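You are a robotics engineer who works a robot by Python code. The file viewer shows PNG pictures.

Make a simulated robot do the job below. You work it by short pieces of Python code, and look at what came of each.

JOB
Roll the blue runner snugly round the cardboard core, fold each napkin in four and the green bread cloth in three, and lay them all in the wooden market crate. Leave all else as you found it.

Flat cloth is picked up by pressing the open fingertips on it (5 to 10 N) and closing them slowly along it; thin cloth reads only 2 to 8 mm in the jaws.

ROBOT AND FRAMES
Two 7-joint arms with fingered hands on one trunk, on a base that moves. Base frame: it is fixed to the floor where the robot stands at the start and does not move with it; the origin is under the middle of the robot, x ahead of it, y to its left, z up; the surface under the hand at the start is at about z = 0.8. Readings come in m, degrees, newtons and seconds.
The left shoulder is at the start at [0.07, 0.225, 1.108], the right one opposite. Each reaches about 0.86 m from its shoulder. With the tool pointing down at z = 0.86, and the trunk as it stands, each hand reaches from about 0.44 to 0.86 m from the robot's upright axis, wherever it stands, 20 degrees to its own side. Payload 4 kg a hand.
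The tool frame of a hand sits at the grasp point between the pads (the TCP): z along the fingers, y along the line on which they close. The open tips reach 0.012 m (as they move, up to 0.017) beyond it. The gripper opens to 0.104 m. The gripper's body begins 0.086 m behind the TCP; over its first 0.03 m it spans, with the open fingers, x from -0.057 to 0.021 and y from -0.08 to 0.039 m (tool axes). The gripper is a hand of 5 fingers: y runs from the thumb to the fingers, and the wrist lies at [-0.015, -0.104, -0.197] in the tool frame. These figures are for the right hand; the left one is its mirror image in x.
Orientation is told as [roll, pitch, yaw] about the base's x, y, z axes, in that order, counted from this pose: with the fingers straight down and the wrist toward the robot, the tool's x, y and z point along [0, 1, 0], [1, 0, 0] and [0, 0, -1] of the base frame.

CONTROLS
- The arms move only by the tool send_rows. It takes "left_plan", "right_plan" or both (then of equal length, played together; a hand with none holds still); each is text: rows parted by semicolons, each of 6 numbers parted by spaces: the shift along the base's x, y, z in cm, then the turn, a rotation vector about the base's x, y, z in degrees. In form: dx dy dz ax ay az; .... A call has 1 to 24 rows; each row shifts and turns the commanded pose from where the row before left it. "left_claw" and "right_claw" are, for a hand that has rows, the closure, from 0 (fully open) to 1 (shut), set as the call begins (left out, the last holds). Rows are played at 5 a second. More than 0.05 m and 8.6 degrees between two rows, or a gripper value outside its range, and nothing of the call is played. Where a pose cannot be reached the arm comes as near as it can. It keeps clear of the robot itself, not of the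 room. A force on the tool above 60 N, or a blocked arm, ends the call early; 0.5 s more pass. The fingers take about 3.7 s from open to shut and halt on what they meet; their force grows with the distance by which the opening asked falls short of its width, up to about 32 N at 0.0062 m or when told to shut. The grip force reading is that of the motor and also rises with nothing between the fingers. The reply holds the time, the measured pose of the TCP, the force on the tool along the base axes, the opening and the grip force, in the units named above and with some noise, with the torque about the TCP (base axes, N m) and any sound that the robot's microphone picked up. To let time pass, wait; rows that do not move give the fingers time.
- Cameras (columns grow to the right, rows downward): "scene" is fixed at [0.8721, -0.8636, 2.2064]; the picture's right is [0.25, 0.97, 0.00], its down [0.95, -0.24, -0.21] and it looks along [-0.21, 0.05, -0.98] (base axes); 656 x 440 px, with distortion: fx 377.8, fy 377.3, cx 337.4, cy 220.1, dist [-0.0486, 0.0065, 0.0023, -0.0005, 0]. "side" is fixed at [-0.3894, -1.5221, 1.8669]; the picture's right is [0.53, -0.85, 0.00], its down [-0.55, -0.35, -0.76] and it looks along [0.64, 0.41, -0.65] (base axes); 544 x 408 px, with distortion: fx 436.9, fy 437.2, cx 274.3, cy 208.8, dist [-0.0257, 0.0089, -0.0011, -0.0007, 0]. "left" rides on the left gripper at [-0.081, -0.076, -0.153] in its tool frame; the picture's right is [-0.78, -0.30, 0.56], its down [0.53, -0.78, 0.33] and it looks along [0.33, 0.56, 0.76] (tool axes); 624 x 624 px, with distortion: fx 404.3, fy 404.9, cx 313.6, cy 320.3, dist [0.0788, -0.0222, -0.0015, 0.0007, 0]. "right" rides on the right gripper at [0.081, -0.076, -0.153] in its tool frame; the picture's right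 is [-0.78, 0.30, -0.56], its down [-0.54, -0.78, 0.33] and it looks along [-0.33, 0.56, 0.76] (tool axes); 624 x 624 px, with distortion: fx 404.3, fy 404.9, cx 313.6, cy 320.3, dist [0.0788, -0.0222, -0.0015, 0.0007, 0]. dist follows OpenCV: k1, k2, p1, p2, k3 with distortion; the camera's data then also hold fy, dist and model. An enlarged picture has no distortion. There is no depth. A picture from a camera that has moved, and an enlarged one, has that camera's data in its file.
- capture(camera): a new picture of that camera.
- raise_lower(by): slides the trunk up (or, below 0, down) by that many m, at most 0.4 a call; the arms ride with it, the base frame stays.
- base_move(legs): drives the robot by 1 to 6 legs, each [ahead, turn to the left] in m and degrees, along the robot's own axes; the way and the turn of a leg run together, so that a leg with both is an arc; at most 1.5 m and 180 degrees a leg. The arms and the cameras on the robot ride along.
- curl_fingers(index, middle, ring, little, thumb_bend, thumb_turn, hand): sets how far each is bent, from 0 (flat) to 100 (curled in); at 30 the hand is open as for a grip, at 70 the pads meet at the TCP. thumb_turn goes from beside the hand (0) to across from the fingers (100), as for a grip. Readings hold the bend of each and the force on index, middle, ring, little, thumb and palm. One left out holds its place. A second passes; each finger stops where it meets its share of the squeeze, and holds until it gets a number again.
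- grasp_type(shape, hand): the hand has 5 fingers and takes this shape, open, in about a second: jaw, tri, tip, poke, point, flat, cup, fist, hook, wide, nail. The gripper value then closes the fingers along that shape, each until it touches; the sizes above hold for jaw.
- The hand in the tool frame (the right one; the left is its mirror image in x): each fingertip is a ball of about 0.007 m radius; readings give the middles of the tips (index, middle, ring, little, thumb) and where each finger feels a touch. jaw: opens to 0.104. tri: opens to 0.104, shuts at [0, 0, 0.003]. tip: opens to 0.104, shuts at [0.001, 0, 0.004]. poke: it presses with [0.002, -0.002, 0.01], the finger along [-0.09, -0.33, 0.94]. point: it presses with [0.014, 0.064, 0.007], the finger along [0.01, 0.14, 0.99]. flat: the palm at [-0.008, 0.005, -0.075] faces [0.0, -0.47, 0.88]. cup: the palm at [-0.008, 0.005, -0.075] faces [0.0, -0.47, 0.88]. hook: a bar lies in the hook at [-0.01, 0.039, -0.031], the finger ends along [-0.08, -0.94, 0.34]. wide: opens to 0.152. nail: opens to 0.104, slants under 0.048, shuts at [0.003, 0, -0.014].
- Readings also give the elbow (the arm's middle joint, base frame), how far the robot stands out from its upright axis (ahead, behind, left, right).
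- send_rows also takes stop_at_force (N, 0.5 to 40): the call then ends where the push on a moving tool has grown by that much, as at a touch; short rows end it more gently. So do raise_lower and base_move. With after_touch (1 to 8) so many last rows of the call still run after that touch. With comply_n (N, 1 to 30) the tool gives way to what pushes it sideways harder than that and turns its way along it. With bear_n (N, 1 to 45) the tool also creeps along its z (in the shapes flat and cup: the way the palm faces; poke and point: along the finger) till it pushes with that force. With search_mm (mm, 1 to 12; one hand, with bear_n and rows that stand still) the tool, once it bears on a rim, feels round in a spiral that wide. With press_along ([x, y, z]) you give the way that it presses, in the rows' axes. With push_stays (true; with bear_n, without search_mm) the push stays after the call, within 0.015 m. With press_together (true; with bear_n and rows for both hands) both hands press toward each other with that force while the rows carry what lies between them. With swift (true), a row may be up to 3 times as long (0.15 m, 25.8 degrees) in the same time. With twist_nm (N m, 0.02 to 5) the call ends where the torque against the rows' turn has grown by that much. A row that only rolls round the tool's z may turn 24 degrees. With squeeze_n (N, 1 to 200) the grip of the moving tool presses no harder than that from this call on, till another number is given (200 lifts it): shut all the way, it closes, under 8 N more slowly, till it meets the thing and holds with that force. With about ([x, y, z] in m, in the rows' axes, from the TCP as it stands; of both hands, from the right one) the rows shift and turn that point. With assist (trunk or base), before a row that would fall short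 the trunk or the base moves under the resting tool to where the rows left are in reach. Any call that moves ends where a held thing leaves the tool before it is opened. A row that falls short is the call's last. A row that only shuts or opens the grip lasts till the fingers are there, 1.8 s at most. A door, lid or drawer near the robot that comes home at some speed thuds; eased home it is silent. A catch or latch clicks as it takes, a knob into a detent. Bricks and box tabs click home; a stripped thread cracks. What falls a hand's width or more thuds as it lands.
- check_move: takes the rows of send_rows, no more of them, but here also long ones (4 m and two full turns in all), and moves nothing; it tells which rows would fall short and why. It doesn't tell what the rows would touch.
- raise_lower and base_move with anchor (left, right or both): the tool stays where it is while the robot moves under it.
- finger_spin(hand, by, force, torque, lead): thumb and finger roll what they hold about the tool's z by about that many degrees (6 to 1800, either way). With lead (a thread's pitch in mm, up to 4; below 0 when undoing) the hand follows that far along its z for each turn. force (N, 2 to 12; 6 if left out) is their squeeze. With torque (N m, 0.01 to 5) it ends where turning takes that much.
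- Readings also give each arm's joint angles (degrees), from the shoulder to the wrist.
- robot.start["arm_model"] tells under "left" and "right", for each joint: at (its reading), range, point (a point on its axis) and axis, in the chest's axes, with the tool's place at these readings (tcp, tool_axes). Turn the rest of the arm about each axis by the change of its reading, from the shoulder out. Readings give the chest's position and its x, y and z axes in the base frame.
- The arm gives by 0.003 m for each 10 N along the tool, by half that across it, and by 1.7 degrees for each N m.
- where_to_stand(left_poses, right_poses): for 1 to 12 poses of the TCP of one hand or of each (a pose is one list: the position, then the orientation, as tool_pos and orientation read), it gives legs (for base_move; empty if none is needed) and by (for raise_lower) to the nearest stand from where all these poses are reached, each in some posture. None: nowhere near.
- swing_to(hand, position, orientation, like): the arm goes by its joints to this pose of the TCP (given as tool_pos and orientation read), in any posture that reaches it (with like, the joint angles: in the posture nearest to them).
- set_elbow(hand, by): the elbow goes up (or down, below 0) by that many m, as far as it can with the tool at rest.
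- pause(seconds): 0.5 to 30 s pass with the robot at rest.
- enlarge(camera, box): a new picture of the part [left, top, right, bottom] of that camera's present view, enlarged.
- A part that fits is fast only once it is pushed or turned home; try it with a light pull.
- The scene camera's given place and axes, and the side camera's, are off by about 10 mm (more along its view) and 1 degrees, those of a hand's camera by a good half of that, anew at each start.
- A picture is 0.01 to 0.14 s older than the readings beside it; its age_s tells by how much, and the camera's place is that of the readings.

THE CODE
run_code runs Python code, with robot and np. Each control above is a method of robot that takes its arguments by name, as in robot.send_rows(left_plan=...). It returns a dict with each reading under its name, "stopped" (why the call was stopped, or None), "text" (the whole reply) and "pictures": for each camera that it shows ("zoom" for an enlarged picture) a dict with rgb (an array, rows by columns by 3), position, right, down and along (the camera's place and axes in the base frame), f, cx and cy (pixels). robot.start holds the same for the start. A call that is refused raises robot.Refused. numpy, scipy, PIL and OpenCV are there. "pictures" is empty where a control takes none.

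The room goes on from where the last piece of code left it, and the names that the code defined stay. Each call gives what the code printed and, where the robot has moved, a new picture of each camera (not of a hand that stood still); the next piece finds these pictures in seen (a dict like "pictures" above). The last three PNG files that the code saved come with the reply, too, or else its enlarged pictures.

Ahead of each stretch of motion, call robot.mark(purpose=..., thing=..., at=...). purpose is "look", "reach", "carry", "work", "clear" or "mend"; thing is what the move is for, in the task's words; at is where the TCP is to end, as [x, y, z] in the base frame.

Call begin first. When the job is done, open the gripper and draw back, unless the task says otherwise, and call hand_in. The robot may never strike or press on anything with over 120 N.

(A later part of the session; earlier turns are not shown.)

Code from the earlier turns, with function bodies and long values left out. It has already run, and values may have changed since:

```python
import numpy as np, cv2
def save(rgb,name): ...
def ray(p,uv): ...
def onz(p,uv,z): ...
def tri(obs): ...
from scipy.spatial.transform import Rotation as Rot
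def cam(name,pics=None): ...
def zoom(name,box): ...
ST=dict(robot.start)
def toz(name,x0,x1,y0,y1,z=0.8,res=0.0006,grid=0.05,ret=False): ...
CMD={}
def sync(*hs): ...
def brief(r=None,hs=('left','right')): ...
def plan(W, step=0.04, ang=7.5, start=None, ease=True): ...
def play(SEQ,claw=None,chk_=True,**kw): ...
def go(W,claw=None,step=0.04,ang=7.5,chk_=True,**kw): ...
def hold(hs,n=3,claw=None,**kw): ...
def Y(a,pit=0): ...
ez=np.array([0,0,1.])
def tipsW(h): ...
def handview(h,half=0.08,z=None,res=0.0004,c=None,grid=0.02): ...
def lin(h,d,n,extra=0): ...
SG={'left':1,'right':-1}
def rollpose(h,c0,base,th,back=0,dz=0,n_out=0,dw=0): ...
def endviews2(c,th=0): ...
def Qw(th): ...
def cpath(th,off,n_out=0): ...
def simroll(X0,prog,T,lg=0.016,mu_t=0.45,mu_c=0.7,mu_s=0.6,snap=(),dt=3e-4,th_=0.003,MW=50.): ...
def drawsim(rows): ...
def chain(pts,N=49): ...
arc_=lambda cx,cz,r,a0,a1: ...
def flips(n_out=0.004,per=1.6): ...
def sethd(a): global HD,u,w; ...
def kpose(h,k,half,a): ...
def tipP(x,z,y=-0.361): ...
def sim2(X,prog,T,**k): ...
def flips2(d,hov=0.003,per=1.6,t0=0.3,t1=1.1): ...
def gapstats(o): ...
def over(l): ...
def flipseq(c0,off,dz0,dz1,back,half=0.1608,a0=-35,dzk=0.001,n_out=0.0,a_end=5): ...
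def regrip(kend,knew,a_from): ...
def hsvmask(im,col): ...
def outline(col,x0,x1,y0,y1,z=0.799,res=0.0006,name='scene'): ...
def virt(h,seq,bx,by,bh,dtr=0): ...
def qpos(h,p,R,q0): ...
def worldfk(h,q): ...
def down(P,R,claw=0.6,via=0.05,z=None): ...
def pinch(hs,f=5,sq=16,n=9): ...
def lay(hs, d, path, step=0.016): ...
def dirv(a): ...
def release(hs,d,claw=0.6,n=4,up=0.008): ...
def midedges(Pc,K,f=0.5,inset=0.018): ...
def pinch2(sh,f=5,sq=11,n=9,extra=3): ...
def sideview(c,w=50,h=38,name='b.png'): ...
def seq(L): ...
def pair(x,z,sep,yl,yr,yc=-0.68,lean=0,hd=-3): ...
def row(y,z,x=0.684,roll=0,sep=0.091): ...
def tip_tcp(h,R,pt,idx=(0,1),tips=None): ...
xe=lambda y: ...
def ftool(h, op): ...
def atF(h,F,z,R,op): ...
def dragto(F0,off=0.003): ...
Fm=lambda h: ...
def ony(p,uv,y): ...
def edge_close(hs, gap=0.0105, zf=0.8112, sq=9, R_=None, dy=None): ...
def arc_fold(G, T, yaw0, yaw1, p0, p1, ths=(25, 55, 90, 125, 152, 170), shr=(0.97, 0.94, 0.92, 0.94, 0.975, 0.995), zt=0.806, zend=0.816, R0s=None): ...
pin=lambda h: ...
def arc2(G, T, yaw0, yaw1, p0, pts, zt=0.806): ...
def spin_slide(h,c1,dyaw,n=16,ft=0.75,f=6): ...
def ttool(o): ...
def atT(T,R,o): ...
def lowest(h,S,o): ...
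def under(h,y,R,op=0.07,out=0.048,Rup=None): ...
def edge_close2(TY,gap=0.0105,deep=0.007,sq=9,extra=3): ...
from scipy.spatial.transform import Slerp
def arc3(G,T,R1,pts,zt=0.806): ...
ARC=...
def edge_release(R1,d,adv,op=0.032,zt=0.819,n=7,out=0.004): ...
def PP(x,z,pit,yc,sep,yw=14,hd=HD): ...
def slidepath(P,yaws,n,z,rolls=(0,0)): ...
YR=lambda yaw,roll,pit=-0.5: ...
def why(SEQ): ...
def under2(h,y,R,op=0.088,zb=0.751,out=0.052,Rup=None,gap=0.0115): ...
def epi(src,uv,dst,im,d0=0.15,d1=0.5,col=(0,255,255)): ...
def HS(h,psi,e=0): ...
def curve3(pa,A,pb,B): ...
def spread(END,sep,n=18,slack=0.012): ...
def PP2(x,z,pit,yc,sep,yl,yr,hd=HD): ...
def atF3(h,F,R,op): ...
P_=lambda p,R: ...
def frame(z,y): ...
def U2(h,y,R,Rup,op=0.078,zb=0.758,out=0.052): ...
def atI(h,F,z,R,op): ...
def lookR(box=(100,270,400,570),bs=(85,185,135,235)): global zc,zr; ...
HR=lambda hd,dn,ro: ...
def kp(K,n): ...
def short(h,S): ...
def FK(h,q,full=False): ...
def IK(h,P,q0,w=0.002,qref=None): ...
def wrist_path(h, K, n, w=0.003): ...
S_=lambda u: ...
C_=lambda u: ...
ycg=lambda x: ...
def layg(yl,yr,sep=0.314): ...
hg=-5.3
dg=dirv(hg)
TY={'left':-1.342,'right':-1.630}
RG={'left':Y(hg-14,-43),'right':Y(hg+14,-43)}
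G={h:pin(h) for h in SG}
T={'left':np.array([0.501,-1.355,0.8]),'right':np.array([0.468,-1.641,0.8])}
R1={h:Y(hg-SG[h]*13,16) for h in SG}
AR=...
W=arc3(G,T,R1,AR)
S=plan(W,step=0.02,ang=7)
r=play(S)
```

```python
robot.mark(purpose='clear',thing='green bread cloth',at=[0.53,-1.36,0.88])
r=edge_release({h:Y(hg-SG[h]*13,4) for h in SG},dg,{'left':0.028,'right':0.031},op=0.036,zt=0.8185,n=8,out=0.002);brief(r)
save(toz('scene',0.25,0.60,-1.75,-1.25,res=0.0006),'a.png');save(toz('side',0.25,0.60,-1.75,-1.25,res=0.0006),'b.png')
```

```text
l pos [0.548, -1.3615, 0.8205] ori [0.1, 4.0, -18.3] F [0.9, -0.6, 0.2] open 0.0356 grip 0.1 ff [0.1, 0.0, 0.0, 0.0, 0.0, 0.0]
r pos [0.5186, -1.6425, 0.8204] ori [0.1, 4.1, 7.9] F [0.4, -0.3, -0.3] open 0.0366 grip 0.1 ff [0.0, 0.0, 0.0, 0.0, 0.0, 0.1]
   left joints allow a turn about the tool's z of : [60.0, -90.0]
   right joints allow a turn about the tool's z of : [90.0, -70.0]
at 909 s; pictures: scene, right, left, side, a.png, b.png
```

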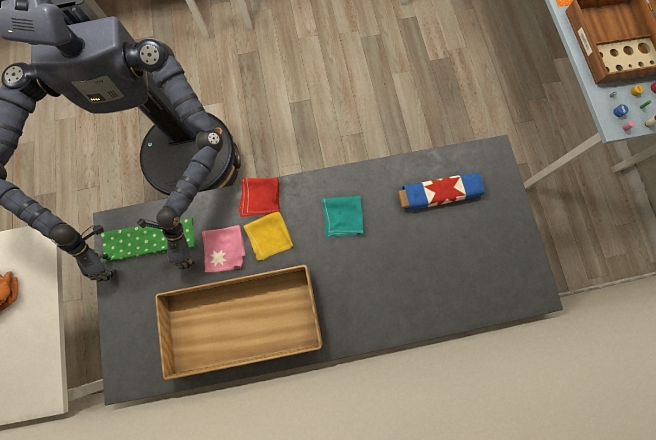

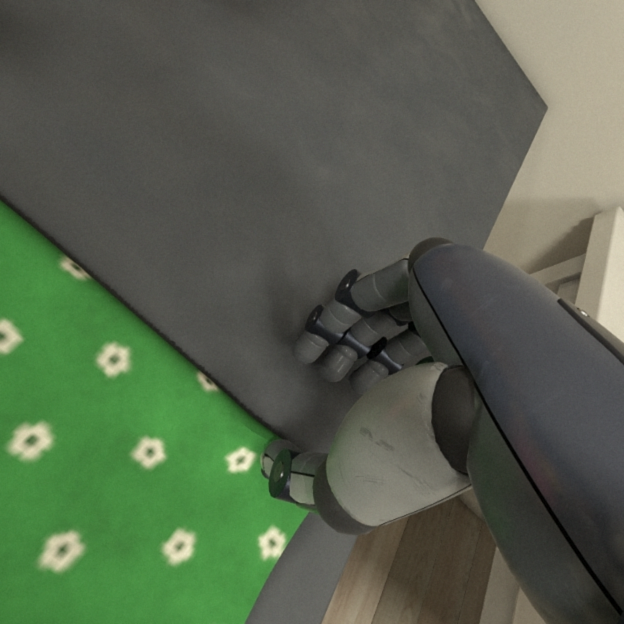

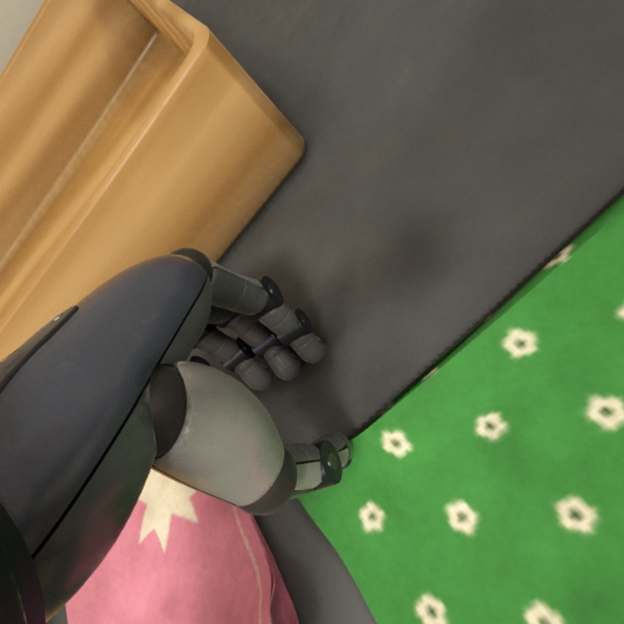

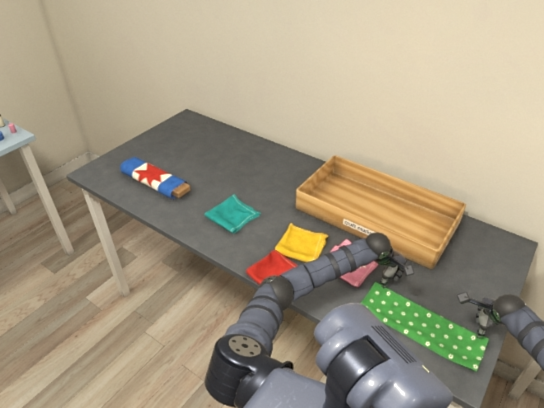

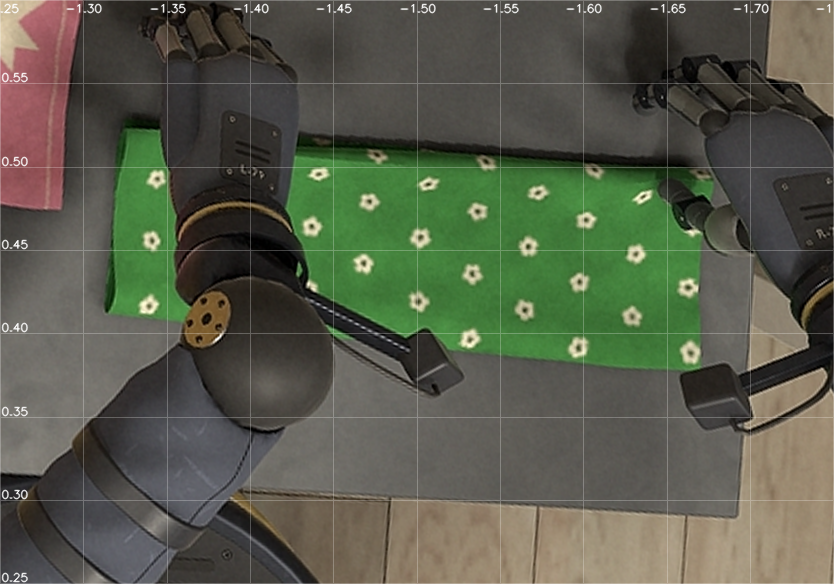

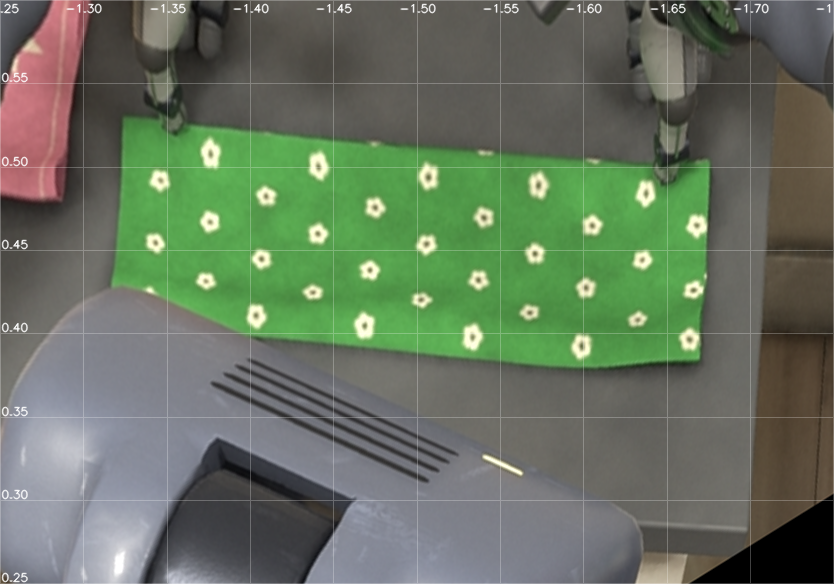

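```python
qc=zoom('scene',[140,250,340,395]);qs=zoom('side',[285,145,480,280])
save(cv2.resize(qc['rgb'],None,fx=1.8,fy=1.8,interpolation=cv2.INTER_CUBIC),'a.png')
save(cv2.resize(qs['rgb'],None,fx=2,fy=2,interpolation=cv2.INTER_CUBIC),'b.png')
save(toz('scene',0.62,1.06,-1.56,-0.88,z=0.90,res=0.0007),'c.png')
```

```text
at 909 s; pictures: a.png, b.png, c.png
```

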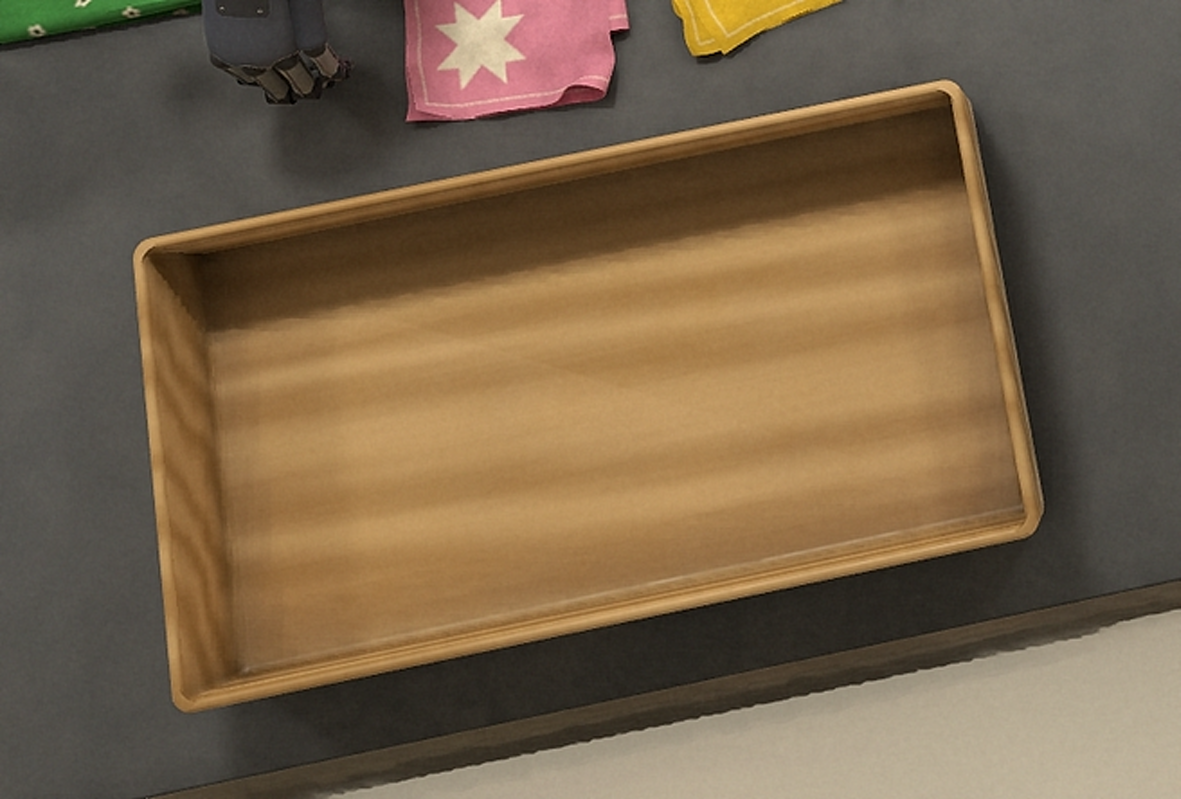

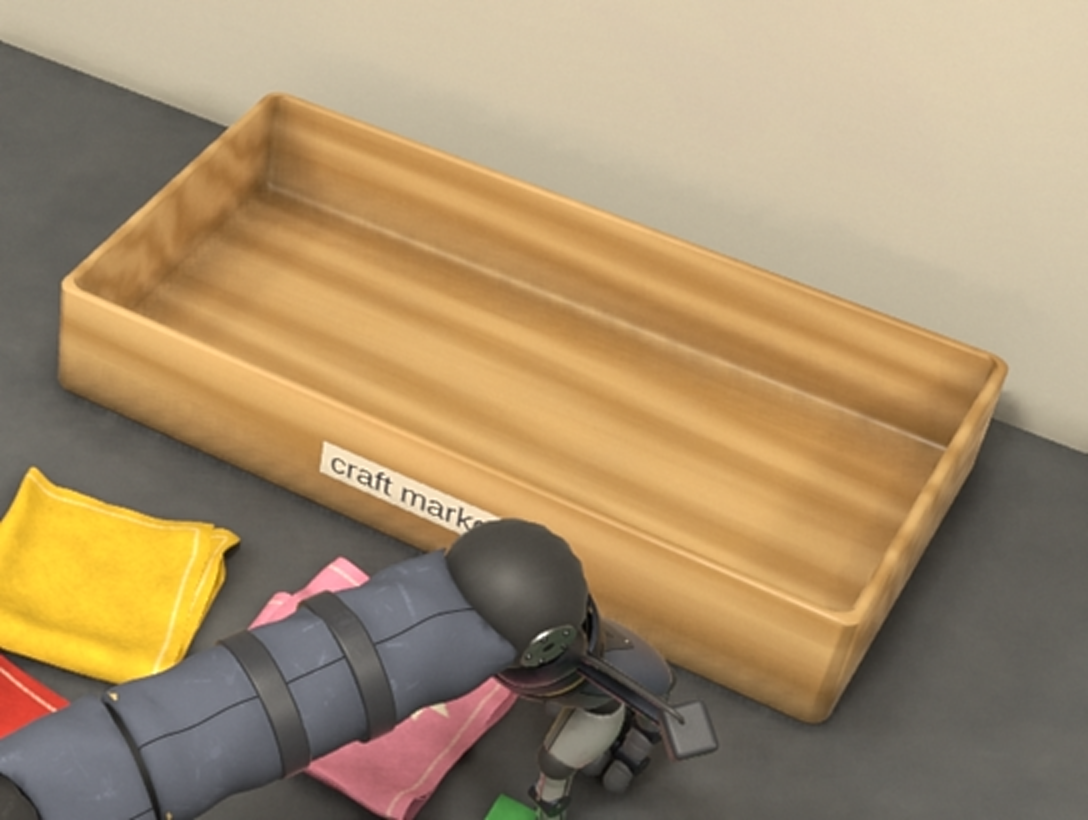

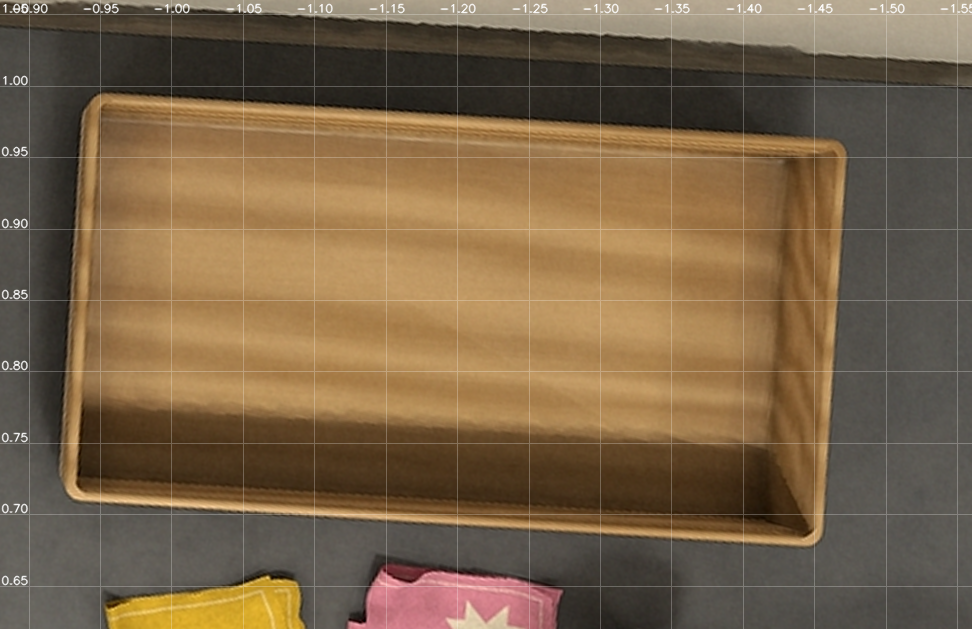

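```python
for nm,a,b in (('NL rim',[951,90],[70,283]),('FL rim',[1030,524],[277,97]),('FR rim',[184,701],[998,362]),('NR rim',[146,250],[852,616]),('FL floor',[1022,508],[268,188])):
    X,e=tri([(qc,np.array(a)/1.8),(qs,np.array(b)/2)]);print(nm,X.round(4),round(e[0],4))
print('floor far line',curve3(qs,np.array([[300,200],[500,275],[700,350],[940,444]])/2,qc,np.array([[1020,508],[700,573],[400,637],[245,670]])/1.8).round(4))
for z in (0.805,0.81): print(z,onz(qc,np.array([[245,670],[203,254]])/1.8,z).round(3),onz(qs,np.array([[268,188],[940,444]])/2,z).round(3))
print('outer bottom',onz(qs,np.array([[60,385],[820,723]])/2,0.799).round(3))
```

```text
NL rim [ 0.7165 -0.9326  0.8821] 0.0007
FL rim [ 0.9913 -0.9503  0.8791] 0.0013
FR rim [ 0.9574 -1.474   0.8816] 0.0006
NR rim [ 0.6837 -1.4572  0.8813] 0.0028
FL floor [ 0.9857 -0.9558  0.8026] 0.0011
floor far line [[ 0.984  -0.9821  0.8027  0.0005]
 [ 0.9729 -1.144   0.8058  0.0004]
 [ 0.9636 -1.2933  0.808   0.0005]
 [ 0.9539 -1.4586  0.807   0.0006]]
0.805 [[ 0.953 -1.467  0.805]
 [ 0.684 -1.452  0.805]] [[ 0.982 -0.956  0.805]
 [ 0.957 -1.459  0.805]]
0.81 [[ 0.953 -1.465  0.81 ]
 [ 0.685 -1.449  0.81 ]] [[ 0.976 -0.959  0.81 ]
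 [ 0.95  -1.459  0.81 ]]
outer bottom [[ 0.709 -0.933  0.799]
 [ 0.679 -1.463  0.799]]
at 909 s; pictures: none, as the robot has not moved
```

```python
CU,CV=dirv(-3.55),dirv(-93.55);CO=np.array([0.718,-0.935,0])
CR=lambda u,v,z=0:CO+CU*u+CV*v+ez*z
near={'left':np.array([0.402,-1.398,0]),'right':np.array([0.382,-1.587,0])}
RP={h:Y(hg-SG[h]*14,-0.5) for h in SG}
C0={h:near[h]+dg*0.072 for h in SG}
W={h:[(CMD[h][0]+[-0.004,-SG[h]*0.004,0.016],CMD[h][1]),(np.r_[(C0[h]+[0.004,SG[h]*0.008,0])[:2],0.838],RP[h]),(np.r_[C0[h][:2],0.819],RP[h])] for h in SG}
robot.mark(purpose='reach',thing='green bread cloth',at=W['left'][-1][0].tolist())
r=go(W,step=0.016)
r=hold(list(SG),3,bear_n=5);sync();brief(r)
sh={'left':np.array([-0.128,0.006,0]),'right':np.array([-0.120,0.006,0])}
S={h:spin_slide(h,CMD[h][0][:2]+sh[h][:2],2,n=13,ft=1.0)[h] for h in SG}
robot.mark(purpose='work',thing='green bread cloth',at=S['left'][-1][0].tolist())
r=play(S,bear_n=5);sync();brief(r)
save(toz('scene',0.2,0.55,-1.75,-1.25,res=0.0006),'a.png')
```

```text
l pos [0.473, -1.4038, 0.8154] ori [0.2, -0.4, -19.1] F [0.9, 0.3, 0.7] open 0.0356 grip 0.0 ff [0.1, 0.0, 0.1, 0.0, 0.0, 0.1]
r pos [0.4536, -1.593, 0.8133] ori [-0.1, -0.3, 8.8] F [0.5, -1.1, 0.4] open 0.0366 grip 0.1 ff [0.0, 0.0, 0.0, 0.1, 0.1, 0.0]
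   left_mean force : [1.29, 0.59, 0.75]
   right_mean force : [0.83, -0.92, -0.47]
   left joints allow a turn about the tool's z of : [110.0, -80.0]
   right joints allow a turn about the tool's z of : [130.0, -120.0]
l pos [0.3445, -1.3981, 0.8132] ori [0.1, -0.7, -17.5] F [1.7, -1.5, 5.5] open 0.0366 grip 0.0 ff [0.0, 0.0, 0.0, 0.0, 0.1, 0.1]
r pos [0.3334, -1.5869, 0.8122] ori [0.1, -0.6, 10.6] F [2.2, -0.6, 4.6] open 0.0307 grip 1.8 ff [0.0, 0.0, 0.0, 0.0, 0.0, 0.1]
   left joints allow a turn about the tool's z of : [220.0, -40.0]
   right joints allow a turn about the tool's z of : [110.0, -40.0]
at 915 s; pictures: scene, right, left, side, a.png
```

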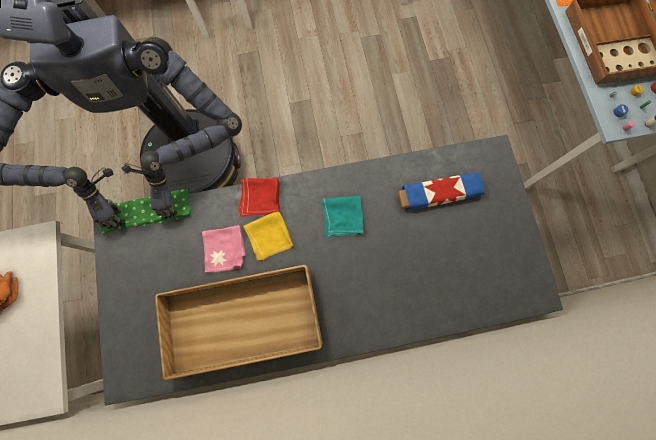

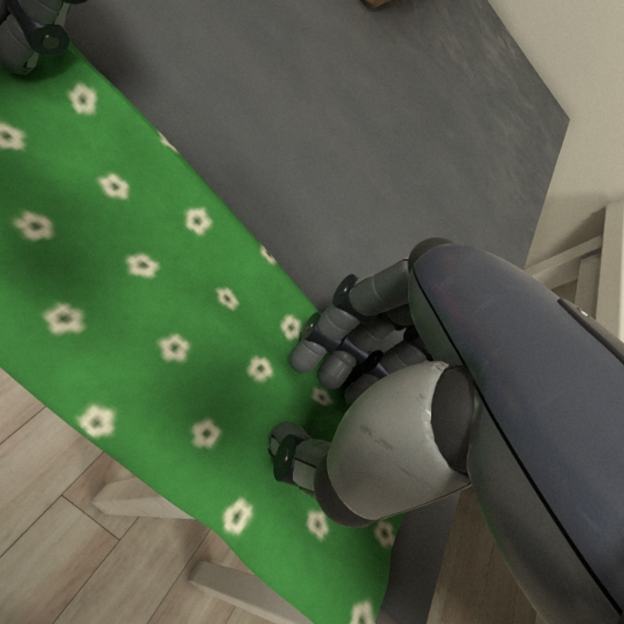

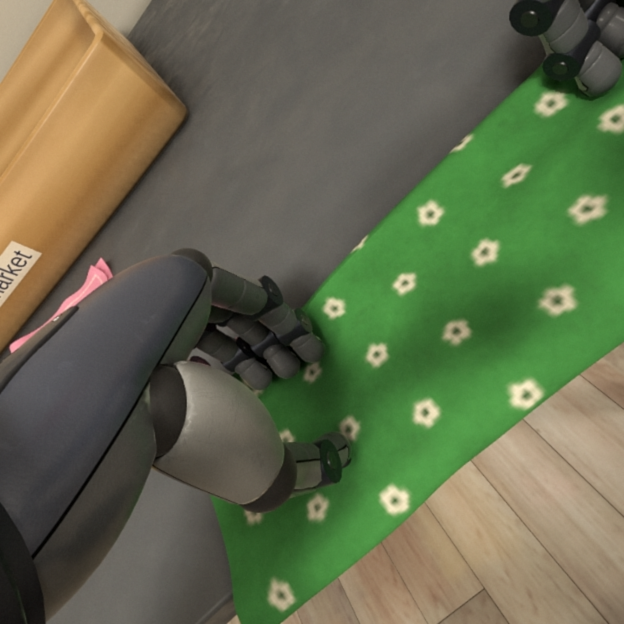

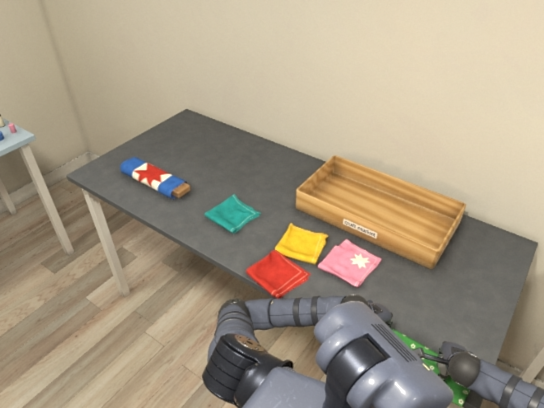

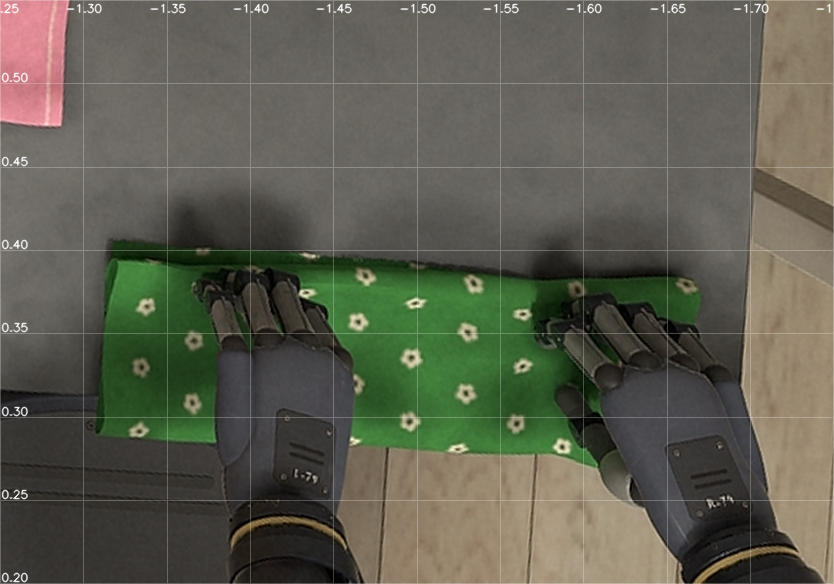

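```python
save(np.hstack([handview('left',0.09,0.808,0.0003,np.array([0.33,-1.40,0.8])),handview('right',0.09,0.808,0.0003,np.array([0.32,-1.59,0.8]))]),'a.png')
save(cv2.resize(zoom('scene',[160,183,205,225])['rgb'],None,fx=1.3,fy=1.3),'b.png')
print(tipsW('left').round(3),tipsW('right').round(3))
```

```text
[[ 0.366 -1.411  0.81 ]
 [ 0.372 -1.395  0.81 ]
 [ 0.377 -1.381  0.814]
 [ 0.384 -1.366  0.826]
 [ 0.32  -1.39   0.81 ]] [[ 0.352 -1.577  0.809]
 [ 0.357 -1.594  0.81 ]
 [ 0.355 -1.611  0.812]
 [ 0.361 -1.627  0.825]
 [ 0.314 -1.589  0.81 ]]
at 916 s; pictures: a.png, b.png
```

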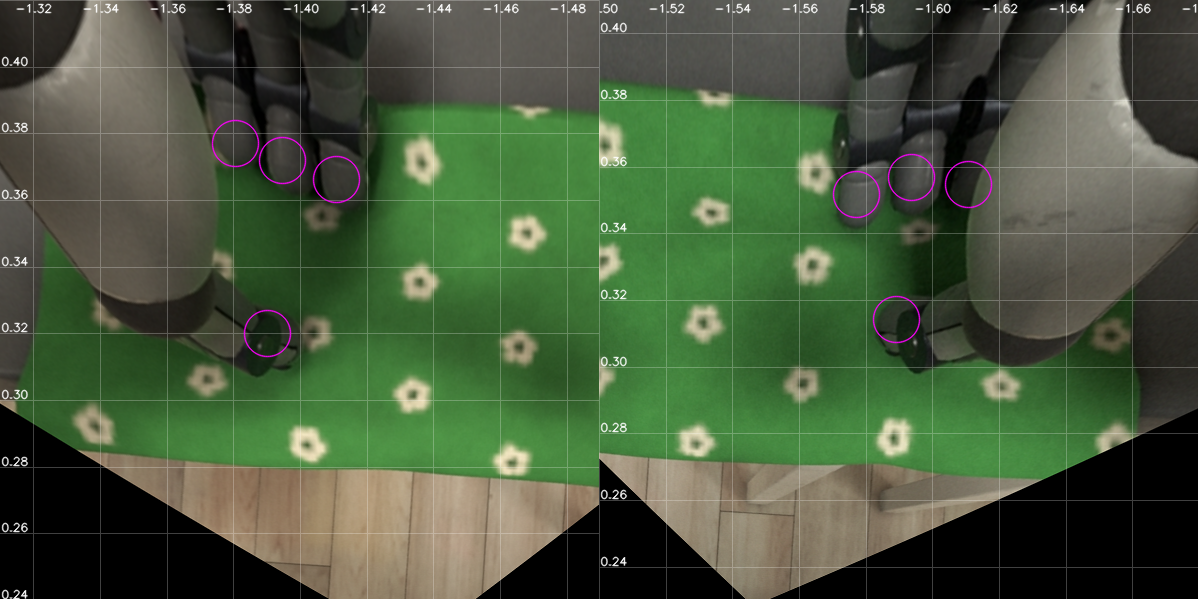

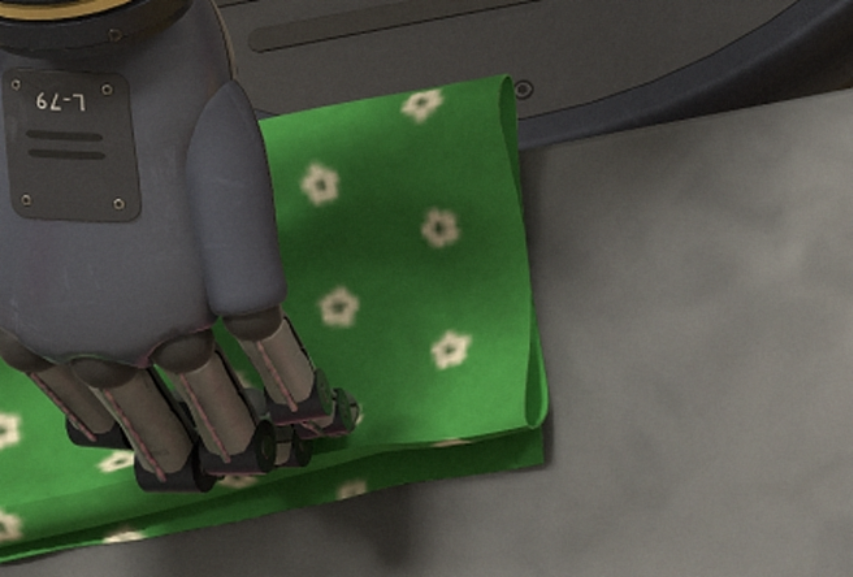

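```python
r=play({'left':lin('left',[-0.008,0,0],2),'right':lin('right',[-0.010,0,0],2)},bear_n=5,chk_=False);sync()
TY={'left':-1.396,'right':-1.586}
RG={h:Y(hg-SG[h]*17,-43) for h in SG}
OPG=0.096
W={h:[(CMD[h][0]+[0,0,0.014],CMD[h][1]),(CMD[h][0]+[-0.012,0,0.036],Y(hg-SG[h]*15,-14))]+under2(h,TY[h],RG[h],op=OPG,zb=0.748,Rup=Y(hg-SG[h]*16,-33),out=0.066)[:2] for h in SG}
for h in SG: W[h][2]=(W[h][2][0]+[0,0,0.008],W[h][2][1])
S=plan(W,step=0.02,ang=5);print(len(S['left']),why(S))
if why(S)=='ok':
    robot.mark(purpose='reach',thing='green bread cloth',at=W['left'][-1][0].tolist())
    r=play({h:S[h][:2] for h in S},chk_=False)
    r=play({h:S[h][2:] for h in S},claw=1-OPG/0.103,chk_=False);brief(r)
    save(np.hstack([zoom('left',[230,230,560,560])['rgb'],zoom('right',[60,230,390,560])['rgb']]),'a.png')
```

```text
11 ok
l pos [0.275, -1.4056, 0.8176] ori [-0.5, -42.6, -21.7] F [-0.1, -2.5, 2.4] open 0.0944 grip 0.0 ff [0.1, 0.0, 0.0, 0.1, 0.0, 0.0]
r pos [0.2657, -1.5833, 0.818] ori [-0.5, -43.1, 11.9] F [-0.2, -2.1, 2.1] open 0.0957 grip 0.0 ff [0.0, 0.0, 0.1, 0.1, 0.0, 0.1]
   left joints allow a turn about the tool's z of : [110.0, -100.0]
   right joints allow a turn about the tool's z of : [110.0, -100.0]
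at 920 s; pictures: scene, right, left, side, a.png
```

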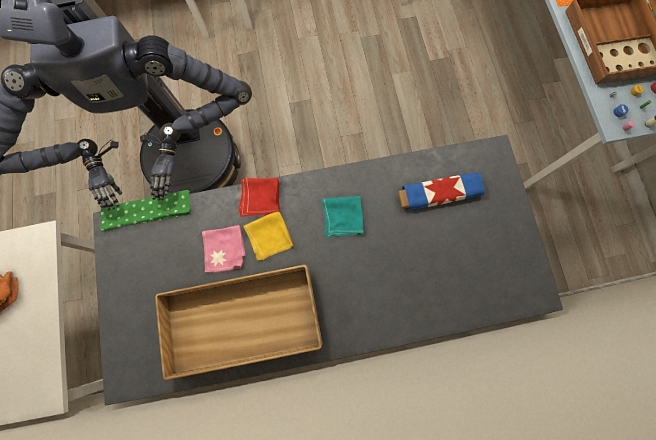

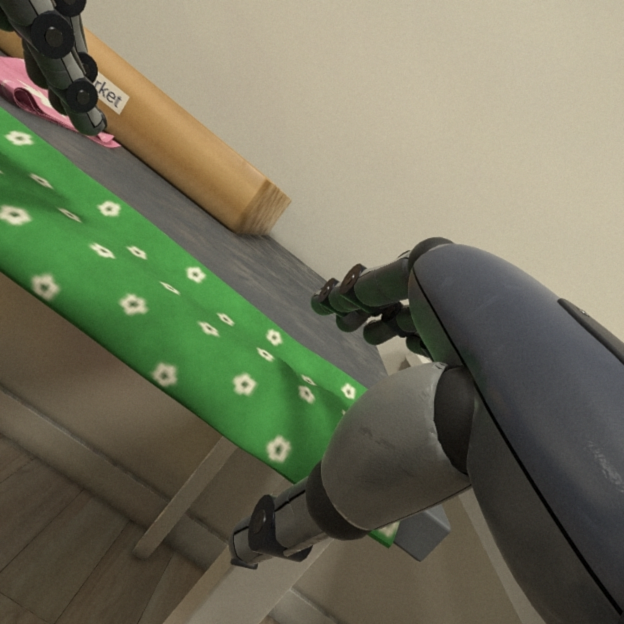

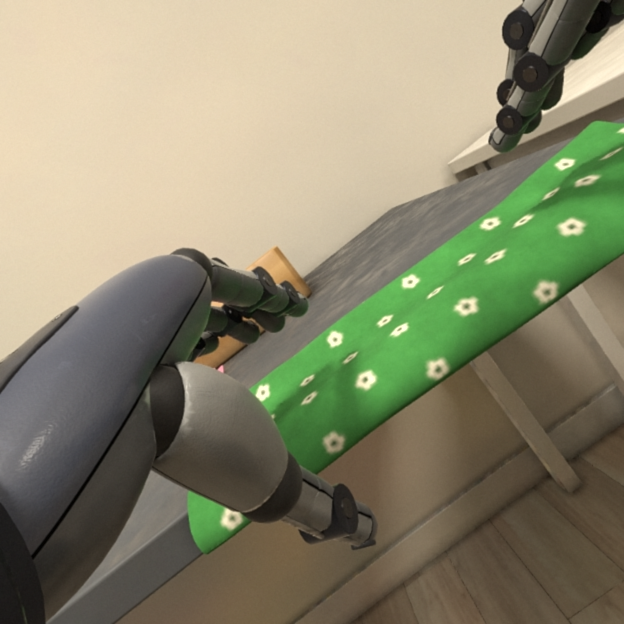

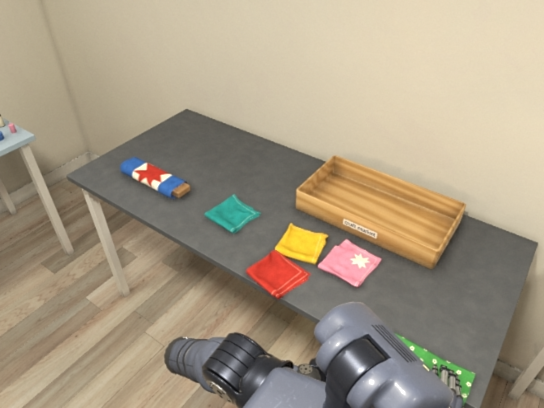

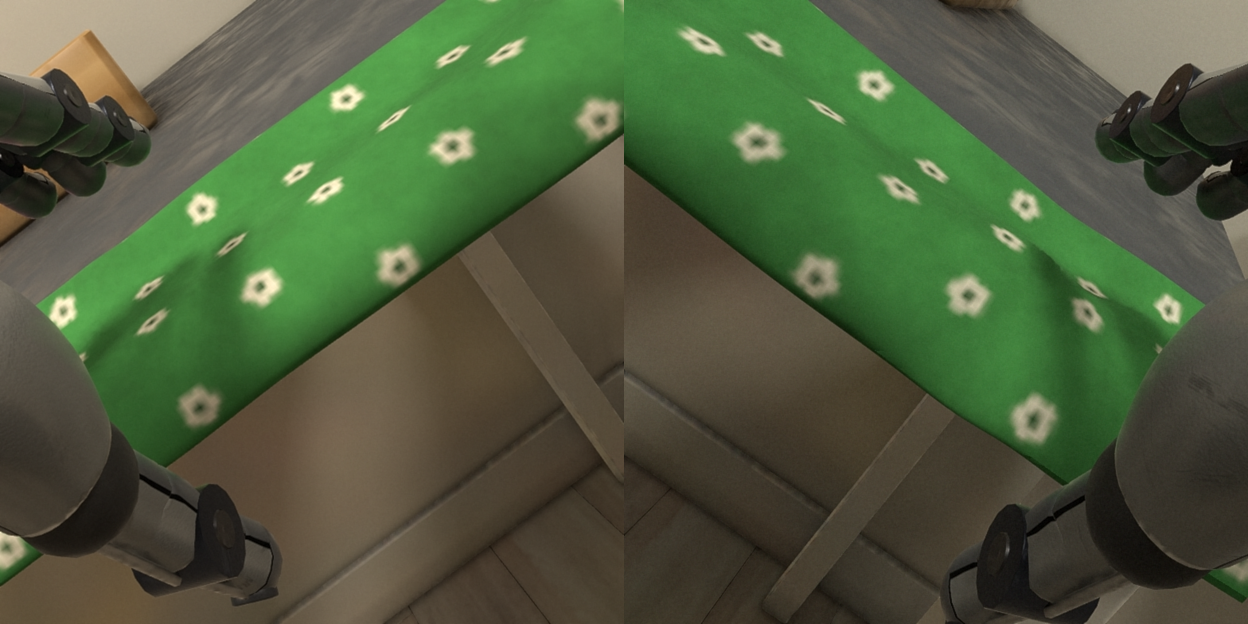

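```python
pl=cam('left');pr=cam('right');qc=zoom('scene',[95,183,200,240])
for a,b in (([437,369],[44,286]),([545,292],[165,374]),([466,306],[133,304]),([365,380],[14,214])):
    X,e=tri([(pl,a),(pr,b)]);print(a,b,X.round(4),round(e[0],4),'xe',round(xe(X[1]),4))
for uv in ([345,455],[400,414],[500,343]):
    c=np.array(pl['position']);d=np.ravel(ray(pl,uv))
    print(uv,[(c+d*(x-c[0])/d[0]).round(3).tolist() for x in (0.275,0.285)])
save(toz('scene',0.2,0.55,-1.75,-1.25,res=0.0006),'a.png')
```

```text
[437, 369] [44, 286] [ 0.281  -1.4647  0.7843] 0.0003 xe 0.3036
[545, 292] [165, 374] [ 0.2769 -1.5283  0.7834] 0.0004 xe 0.2998
[466, 306] [133, 304] [ 0.2878 -1.4971  0.798 ] 0.0001 xe 0.3016
[365, 380] [14, 214] [ 0.2942 -1.4334  0.7982] 0.0004 xe 0.3055
[345, 455] [[0.275, -1.403, 0.782], [0.285, -1.402, 0.777]]
[400, 414] [[0.275, -1.436, 0.781], [0.285, -1.436, 0.775]]
[500, 343] [[0.275, -1.496, 0.777], [0.285, -1.499, 0.772]]
at 920 s; pictures: a.png
```

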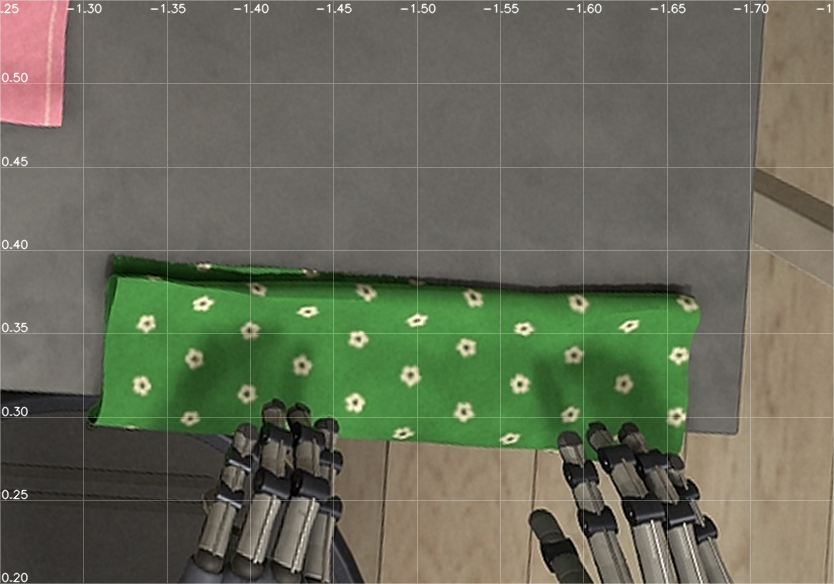

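```python
RG={h:Y(hg-SG[h]*19,-64) for h in SG};op=0.078
W={h:[atT((xe(TY[h])-0.062,TY[h]+SG[h]*0.002,0.763),Y(hg-SG[h]*18,-57),0.086),atT((xe(TY[h])-0.036,TY[h],0.750),RG[h],op),atT((xe(TY[h])-0.002,TY[h],0.754),RG[h],op)] for h in SG}
S=plan(W,step=0.014,ang=5);print(len(S['left']),why(S))
for h in SG: print([(q+Rq@ttool(op)).round(3).tolist() for q,Rq in S[h]],(S[h][-1][0]+RG[h]@ftool(h,op)).round(3),(S[h][-1][0]+RG[h]@[-SG[h]*0.081,-0.076,-0.153]).round(3),(S[h][-1][0]+RG[h]@[SG[h]*0.043,0.045,-0.019]).round(3))
if why(S)=='ok':
    robot.mark(purpose='reach',thing='green bread cloth',at=W['left'][-1][0].tolist())
    r=play(S,claw=1-op/0.103);brief(r)
    save(np.hstack([zoom('left',[230,270,520,600])['rgb'],zoom('right',[100,270,390,600])['rgb']]),'a.png')
```

```text
9 ok
[[0.245, -1.394, 0.784], [0.244, -1.394, 0.778], [0.246, -1.394, 0.771], [0.25, -1.395, 0.763], [0.262, -1.396, 0.754], [0.275, -1.396, 0.75], [0.287, -1.396, 0.75], [0.3, -1.396, 0.752], [0.306, -1.396, 0.754]] [ 0.344 -1.41   0.837] [ 0.133 -1.407  0.797] [ 0.342 -1.365  0.847]
[[0.233, -1.589, 0.784], [0.233, -1.589, 0.778], [0.235, -1.588, 0.771], [0.239, -1.587, 0.763], [0.25, -1.586, 0.754], [0.263, -1.586, 0.75], [0.276, -1.586, 0.75], [0.288, -1.586, 0.752], [0.294, -1.586, 0.754]] [ 0.334 -1.579  0.837] [ 0.126 -1.544  0.797] [ 0.324 -1.623  0.847]
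l pos [0.3205, -1.4031, 0.7951] ori [-0.5, -63.7, -23.9] F [0.6, -2.1, 2.5] open 0.0802 grip 0.1 ff [0.0, 0.0, 0.0, 0.0, 0.0, 0.0]
r pos [0.3104, -1.5817, 0.7954] ori [-0.4, -64.0, 13.8] F [-1.9, -0.2, 3.5] open 0.0802 grip 0.0 ff [0.1, 0.0, 0.1, 0.1, 0.1, 0.1]
   left joints allow a turn about the tool's z of : [280.0, -130.0]
   right joints allow a turn about the tool's z of : [170.0, -280.0]
at 922 s; pictures: scene, right, left, side, a.png
```

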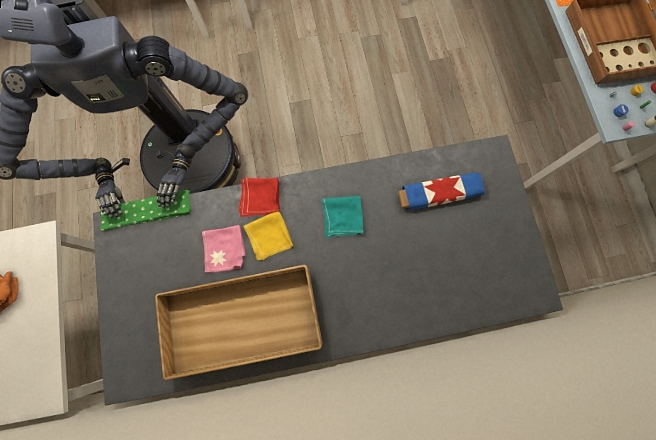

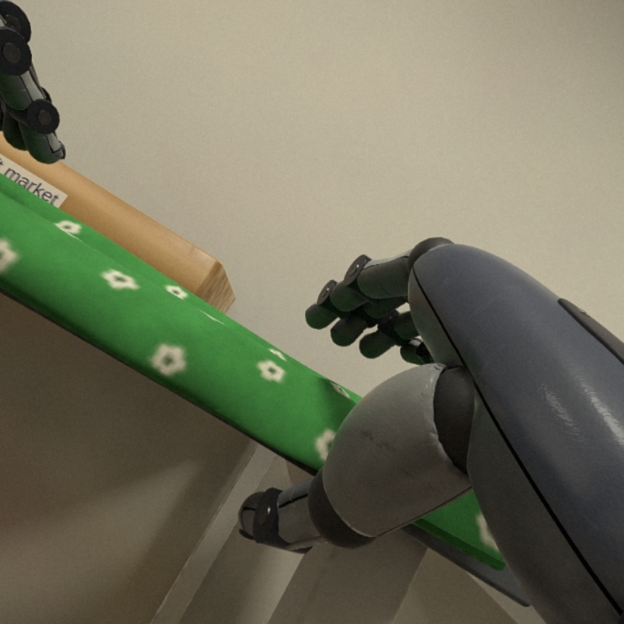

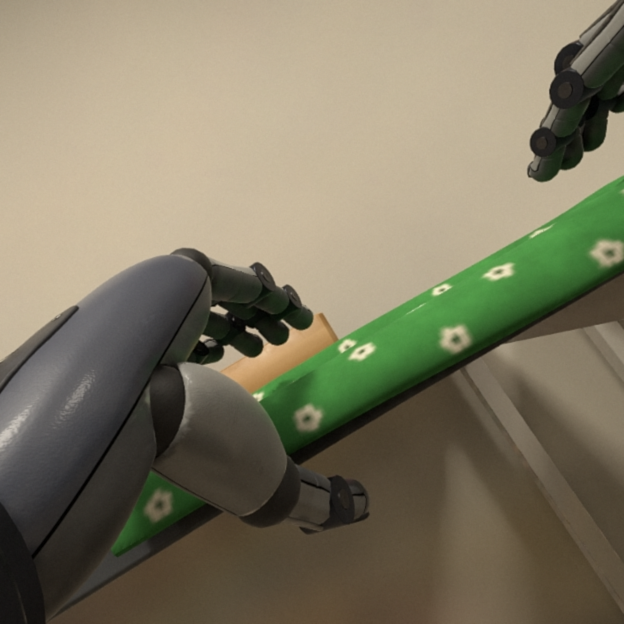

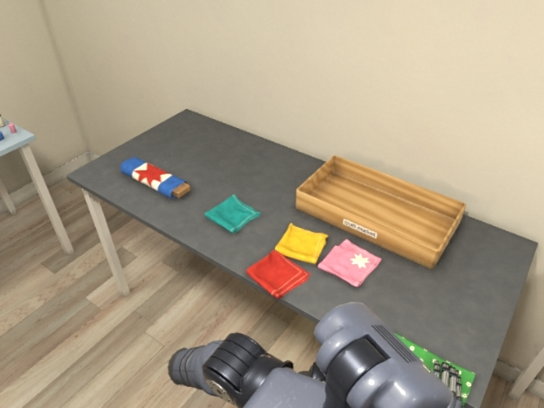

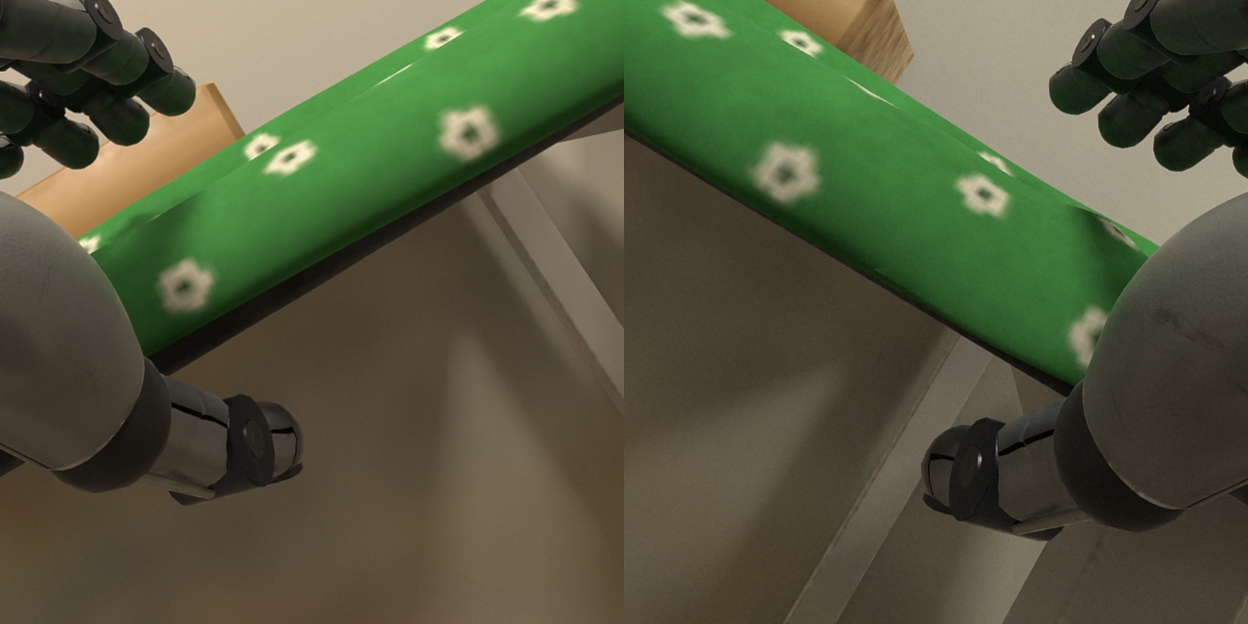

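```python
r=edge_close2(TY,gap=0.0095,deep=0.004,sq=10,extra=4);brief(r);print(pin('left'),pin('right'))
save(np.hstack([zoom('left',[230,280,470,520])['rgb'],zoom('right',[150,280,390,520])['rgb']]),'a.png')
save(toz('scene',0.2,0.55,-1.75,-1.25,res=0.0006),'b.png')
```

```text
left open 0.0 grip 10.0 F [-2.2, -2.1, 2.7] tips [[-0.0069, 0.0026, 0.0034], [0.0098, 0.001, 0.0057], [-0.0013, -0.0117, 0.0037]] [0.0, 0.0, 0.0, 0.1, 3.5, 0.0]
right open 0.0 grip 10.0 F [-4.4, -0.2, 2.6] tips [[0.0078, 0.0027, 0.0037], [-0.0124, 0.0009, 0.0039], [0.0016, -0.0103, 0.0038]] [0.1, 0.0, 0.0, 0.0, 3.4, 0.0]
l pos [0.3002, -1.3956, 0.8157] ori [-0.6, -63.5, -23.8] F [-2.2, -2.1, 2.7] open 0.0 grip 10.0 ff [0.0, 0.0, 0.0, 0.1, 3.5, 0.0]
r pos [0.2887, -1.5863, 0.8157] ori [-0.3, -63.9, 13.7] F [-4.4, -0.2, 2.6] open 0.0 grip 10.0 ff [0.1, 0.0, 0.0, 0.0, 3.4, 0.0]
   left_mean force : [-2.36, -2.36, 2.9]
   left_touch : [None, None, None, None, [0.0049, -0.015, 0.0115]]
   right_mean force : [-4.31, -0.06, 2.58]
   right_touch : [None, None, None, None, [-0.0052, -0.0127, 0.0118]]
   left joints allow a turn about the tool's z of : [270.0, -130.0]
   right joints allow a turn about the tool's z of : [170.0, -270.0]
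[ 0.3026 -1.3967  0.8121] [ 0.2913 -1.5857  0.8121]
at 926 s; pictures: scene, right, left, side, a.png, b.png
```

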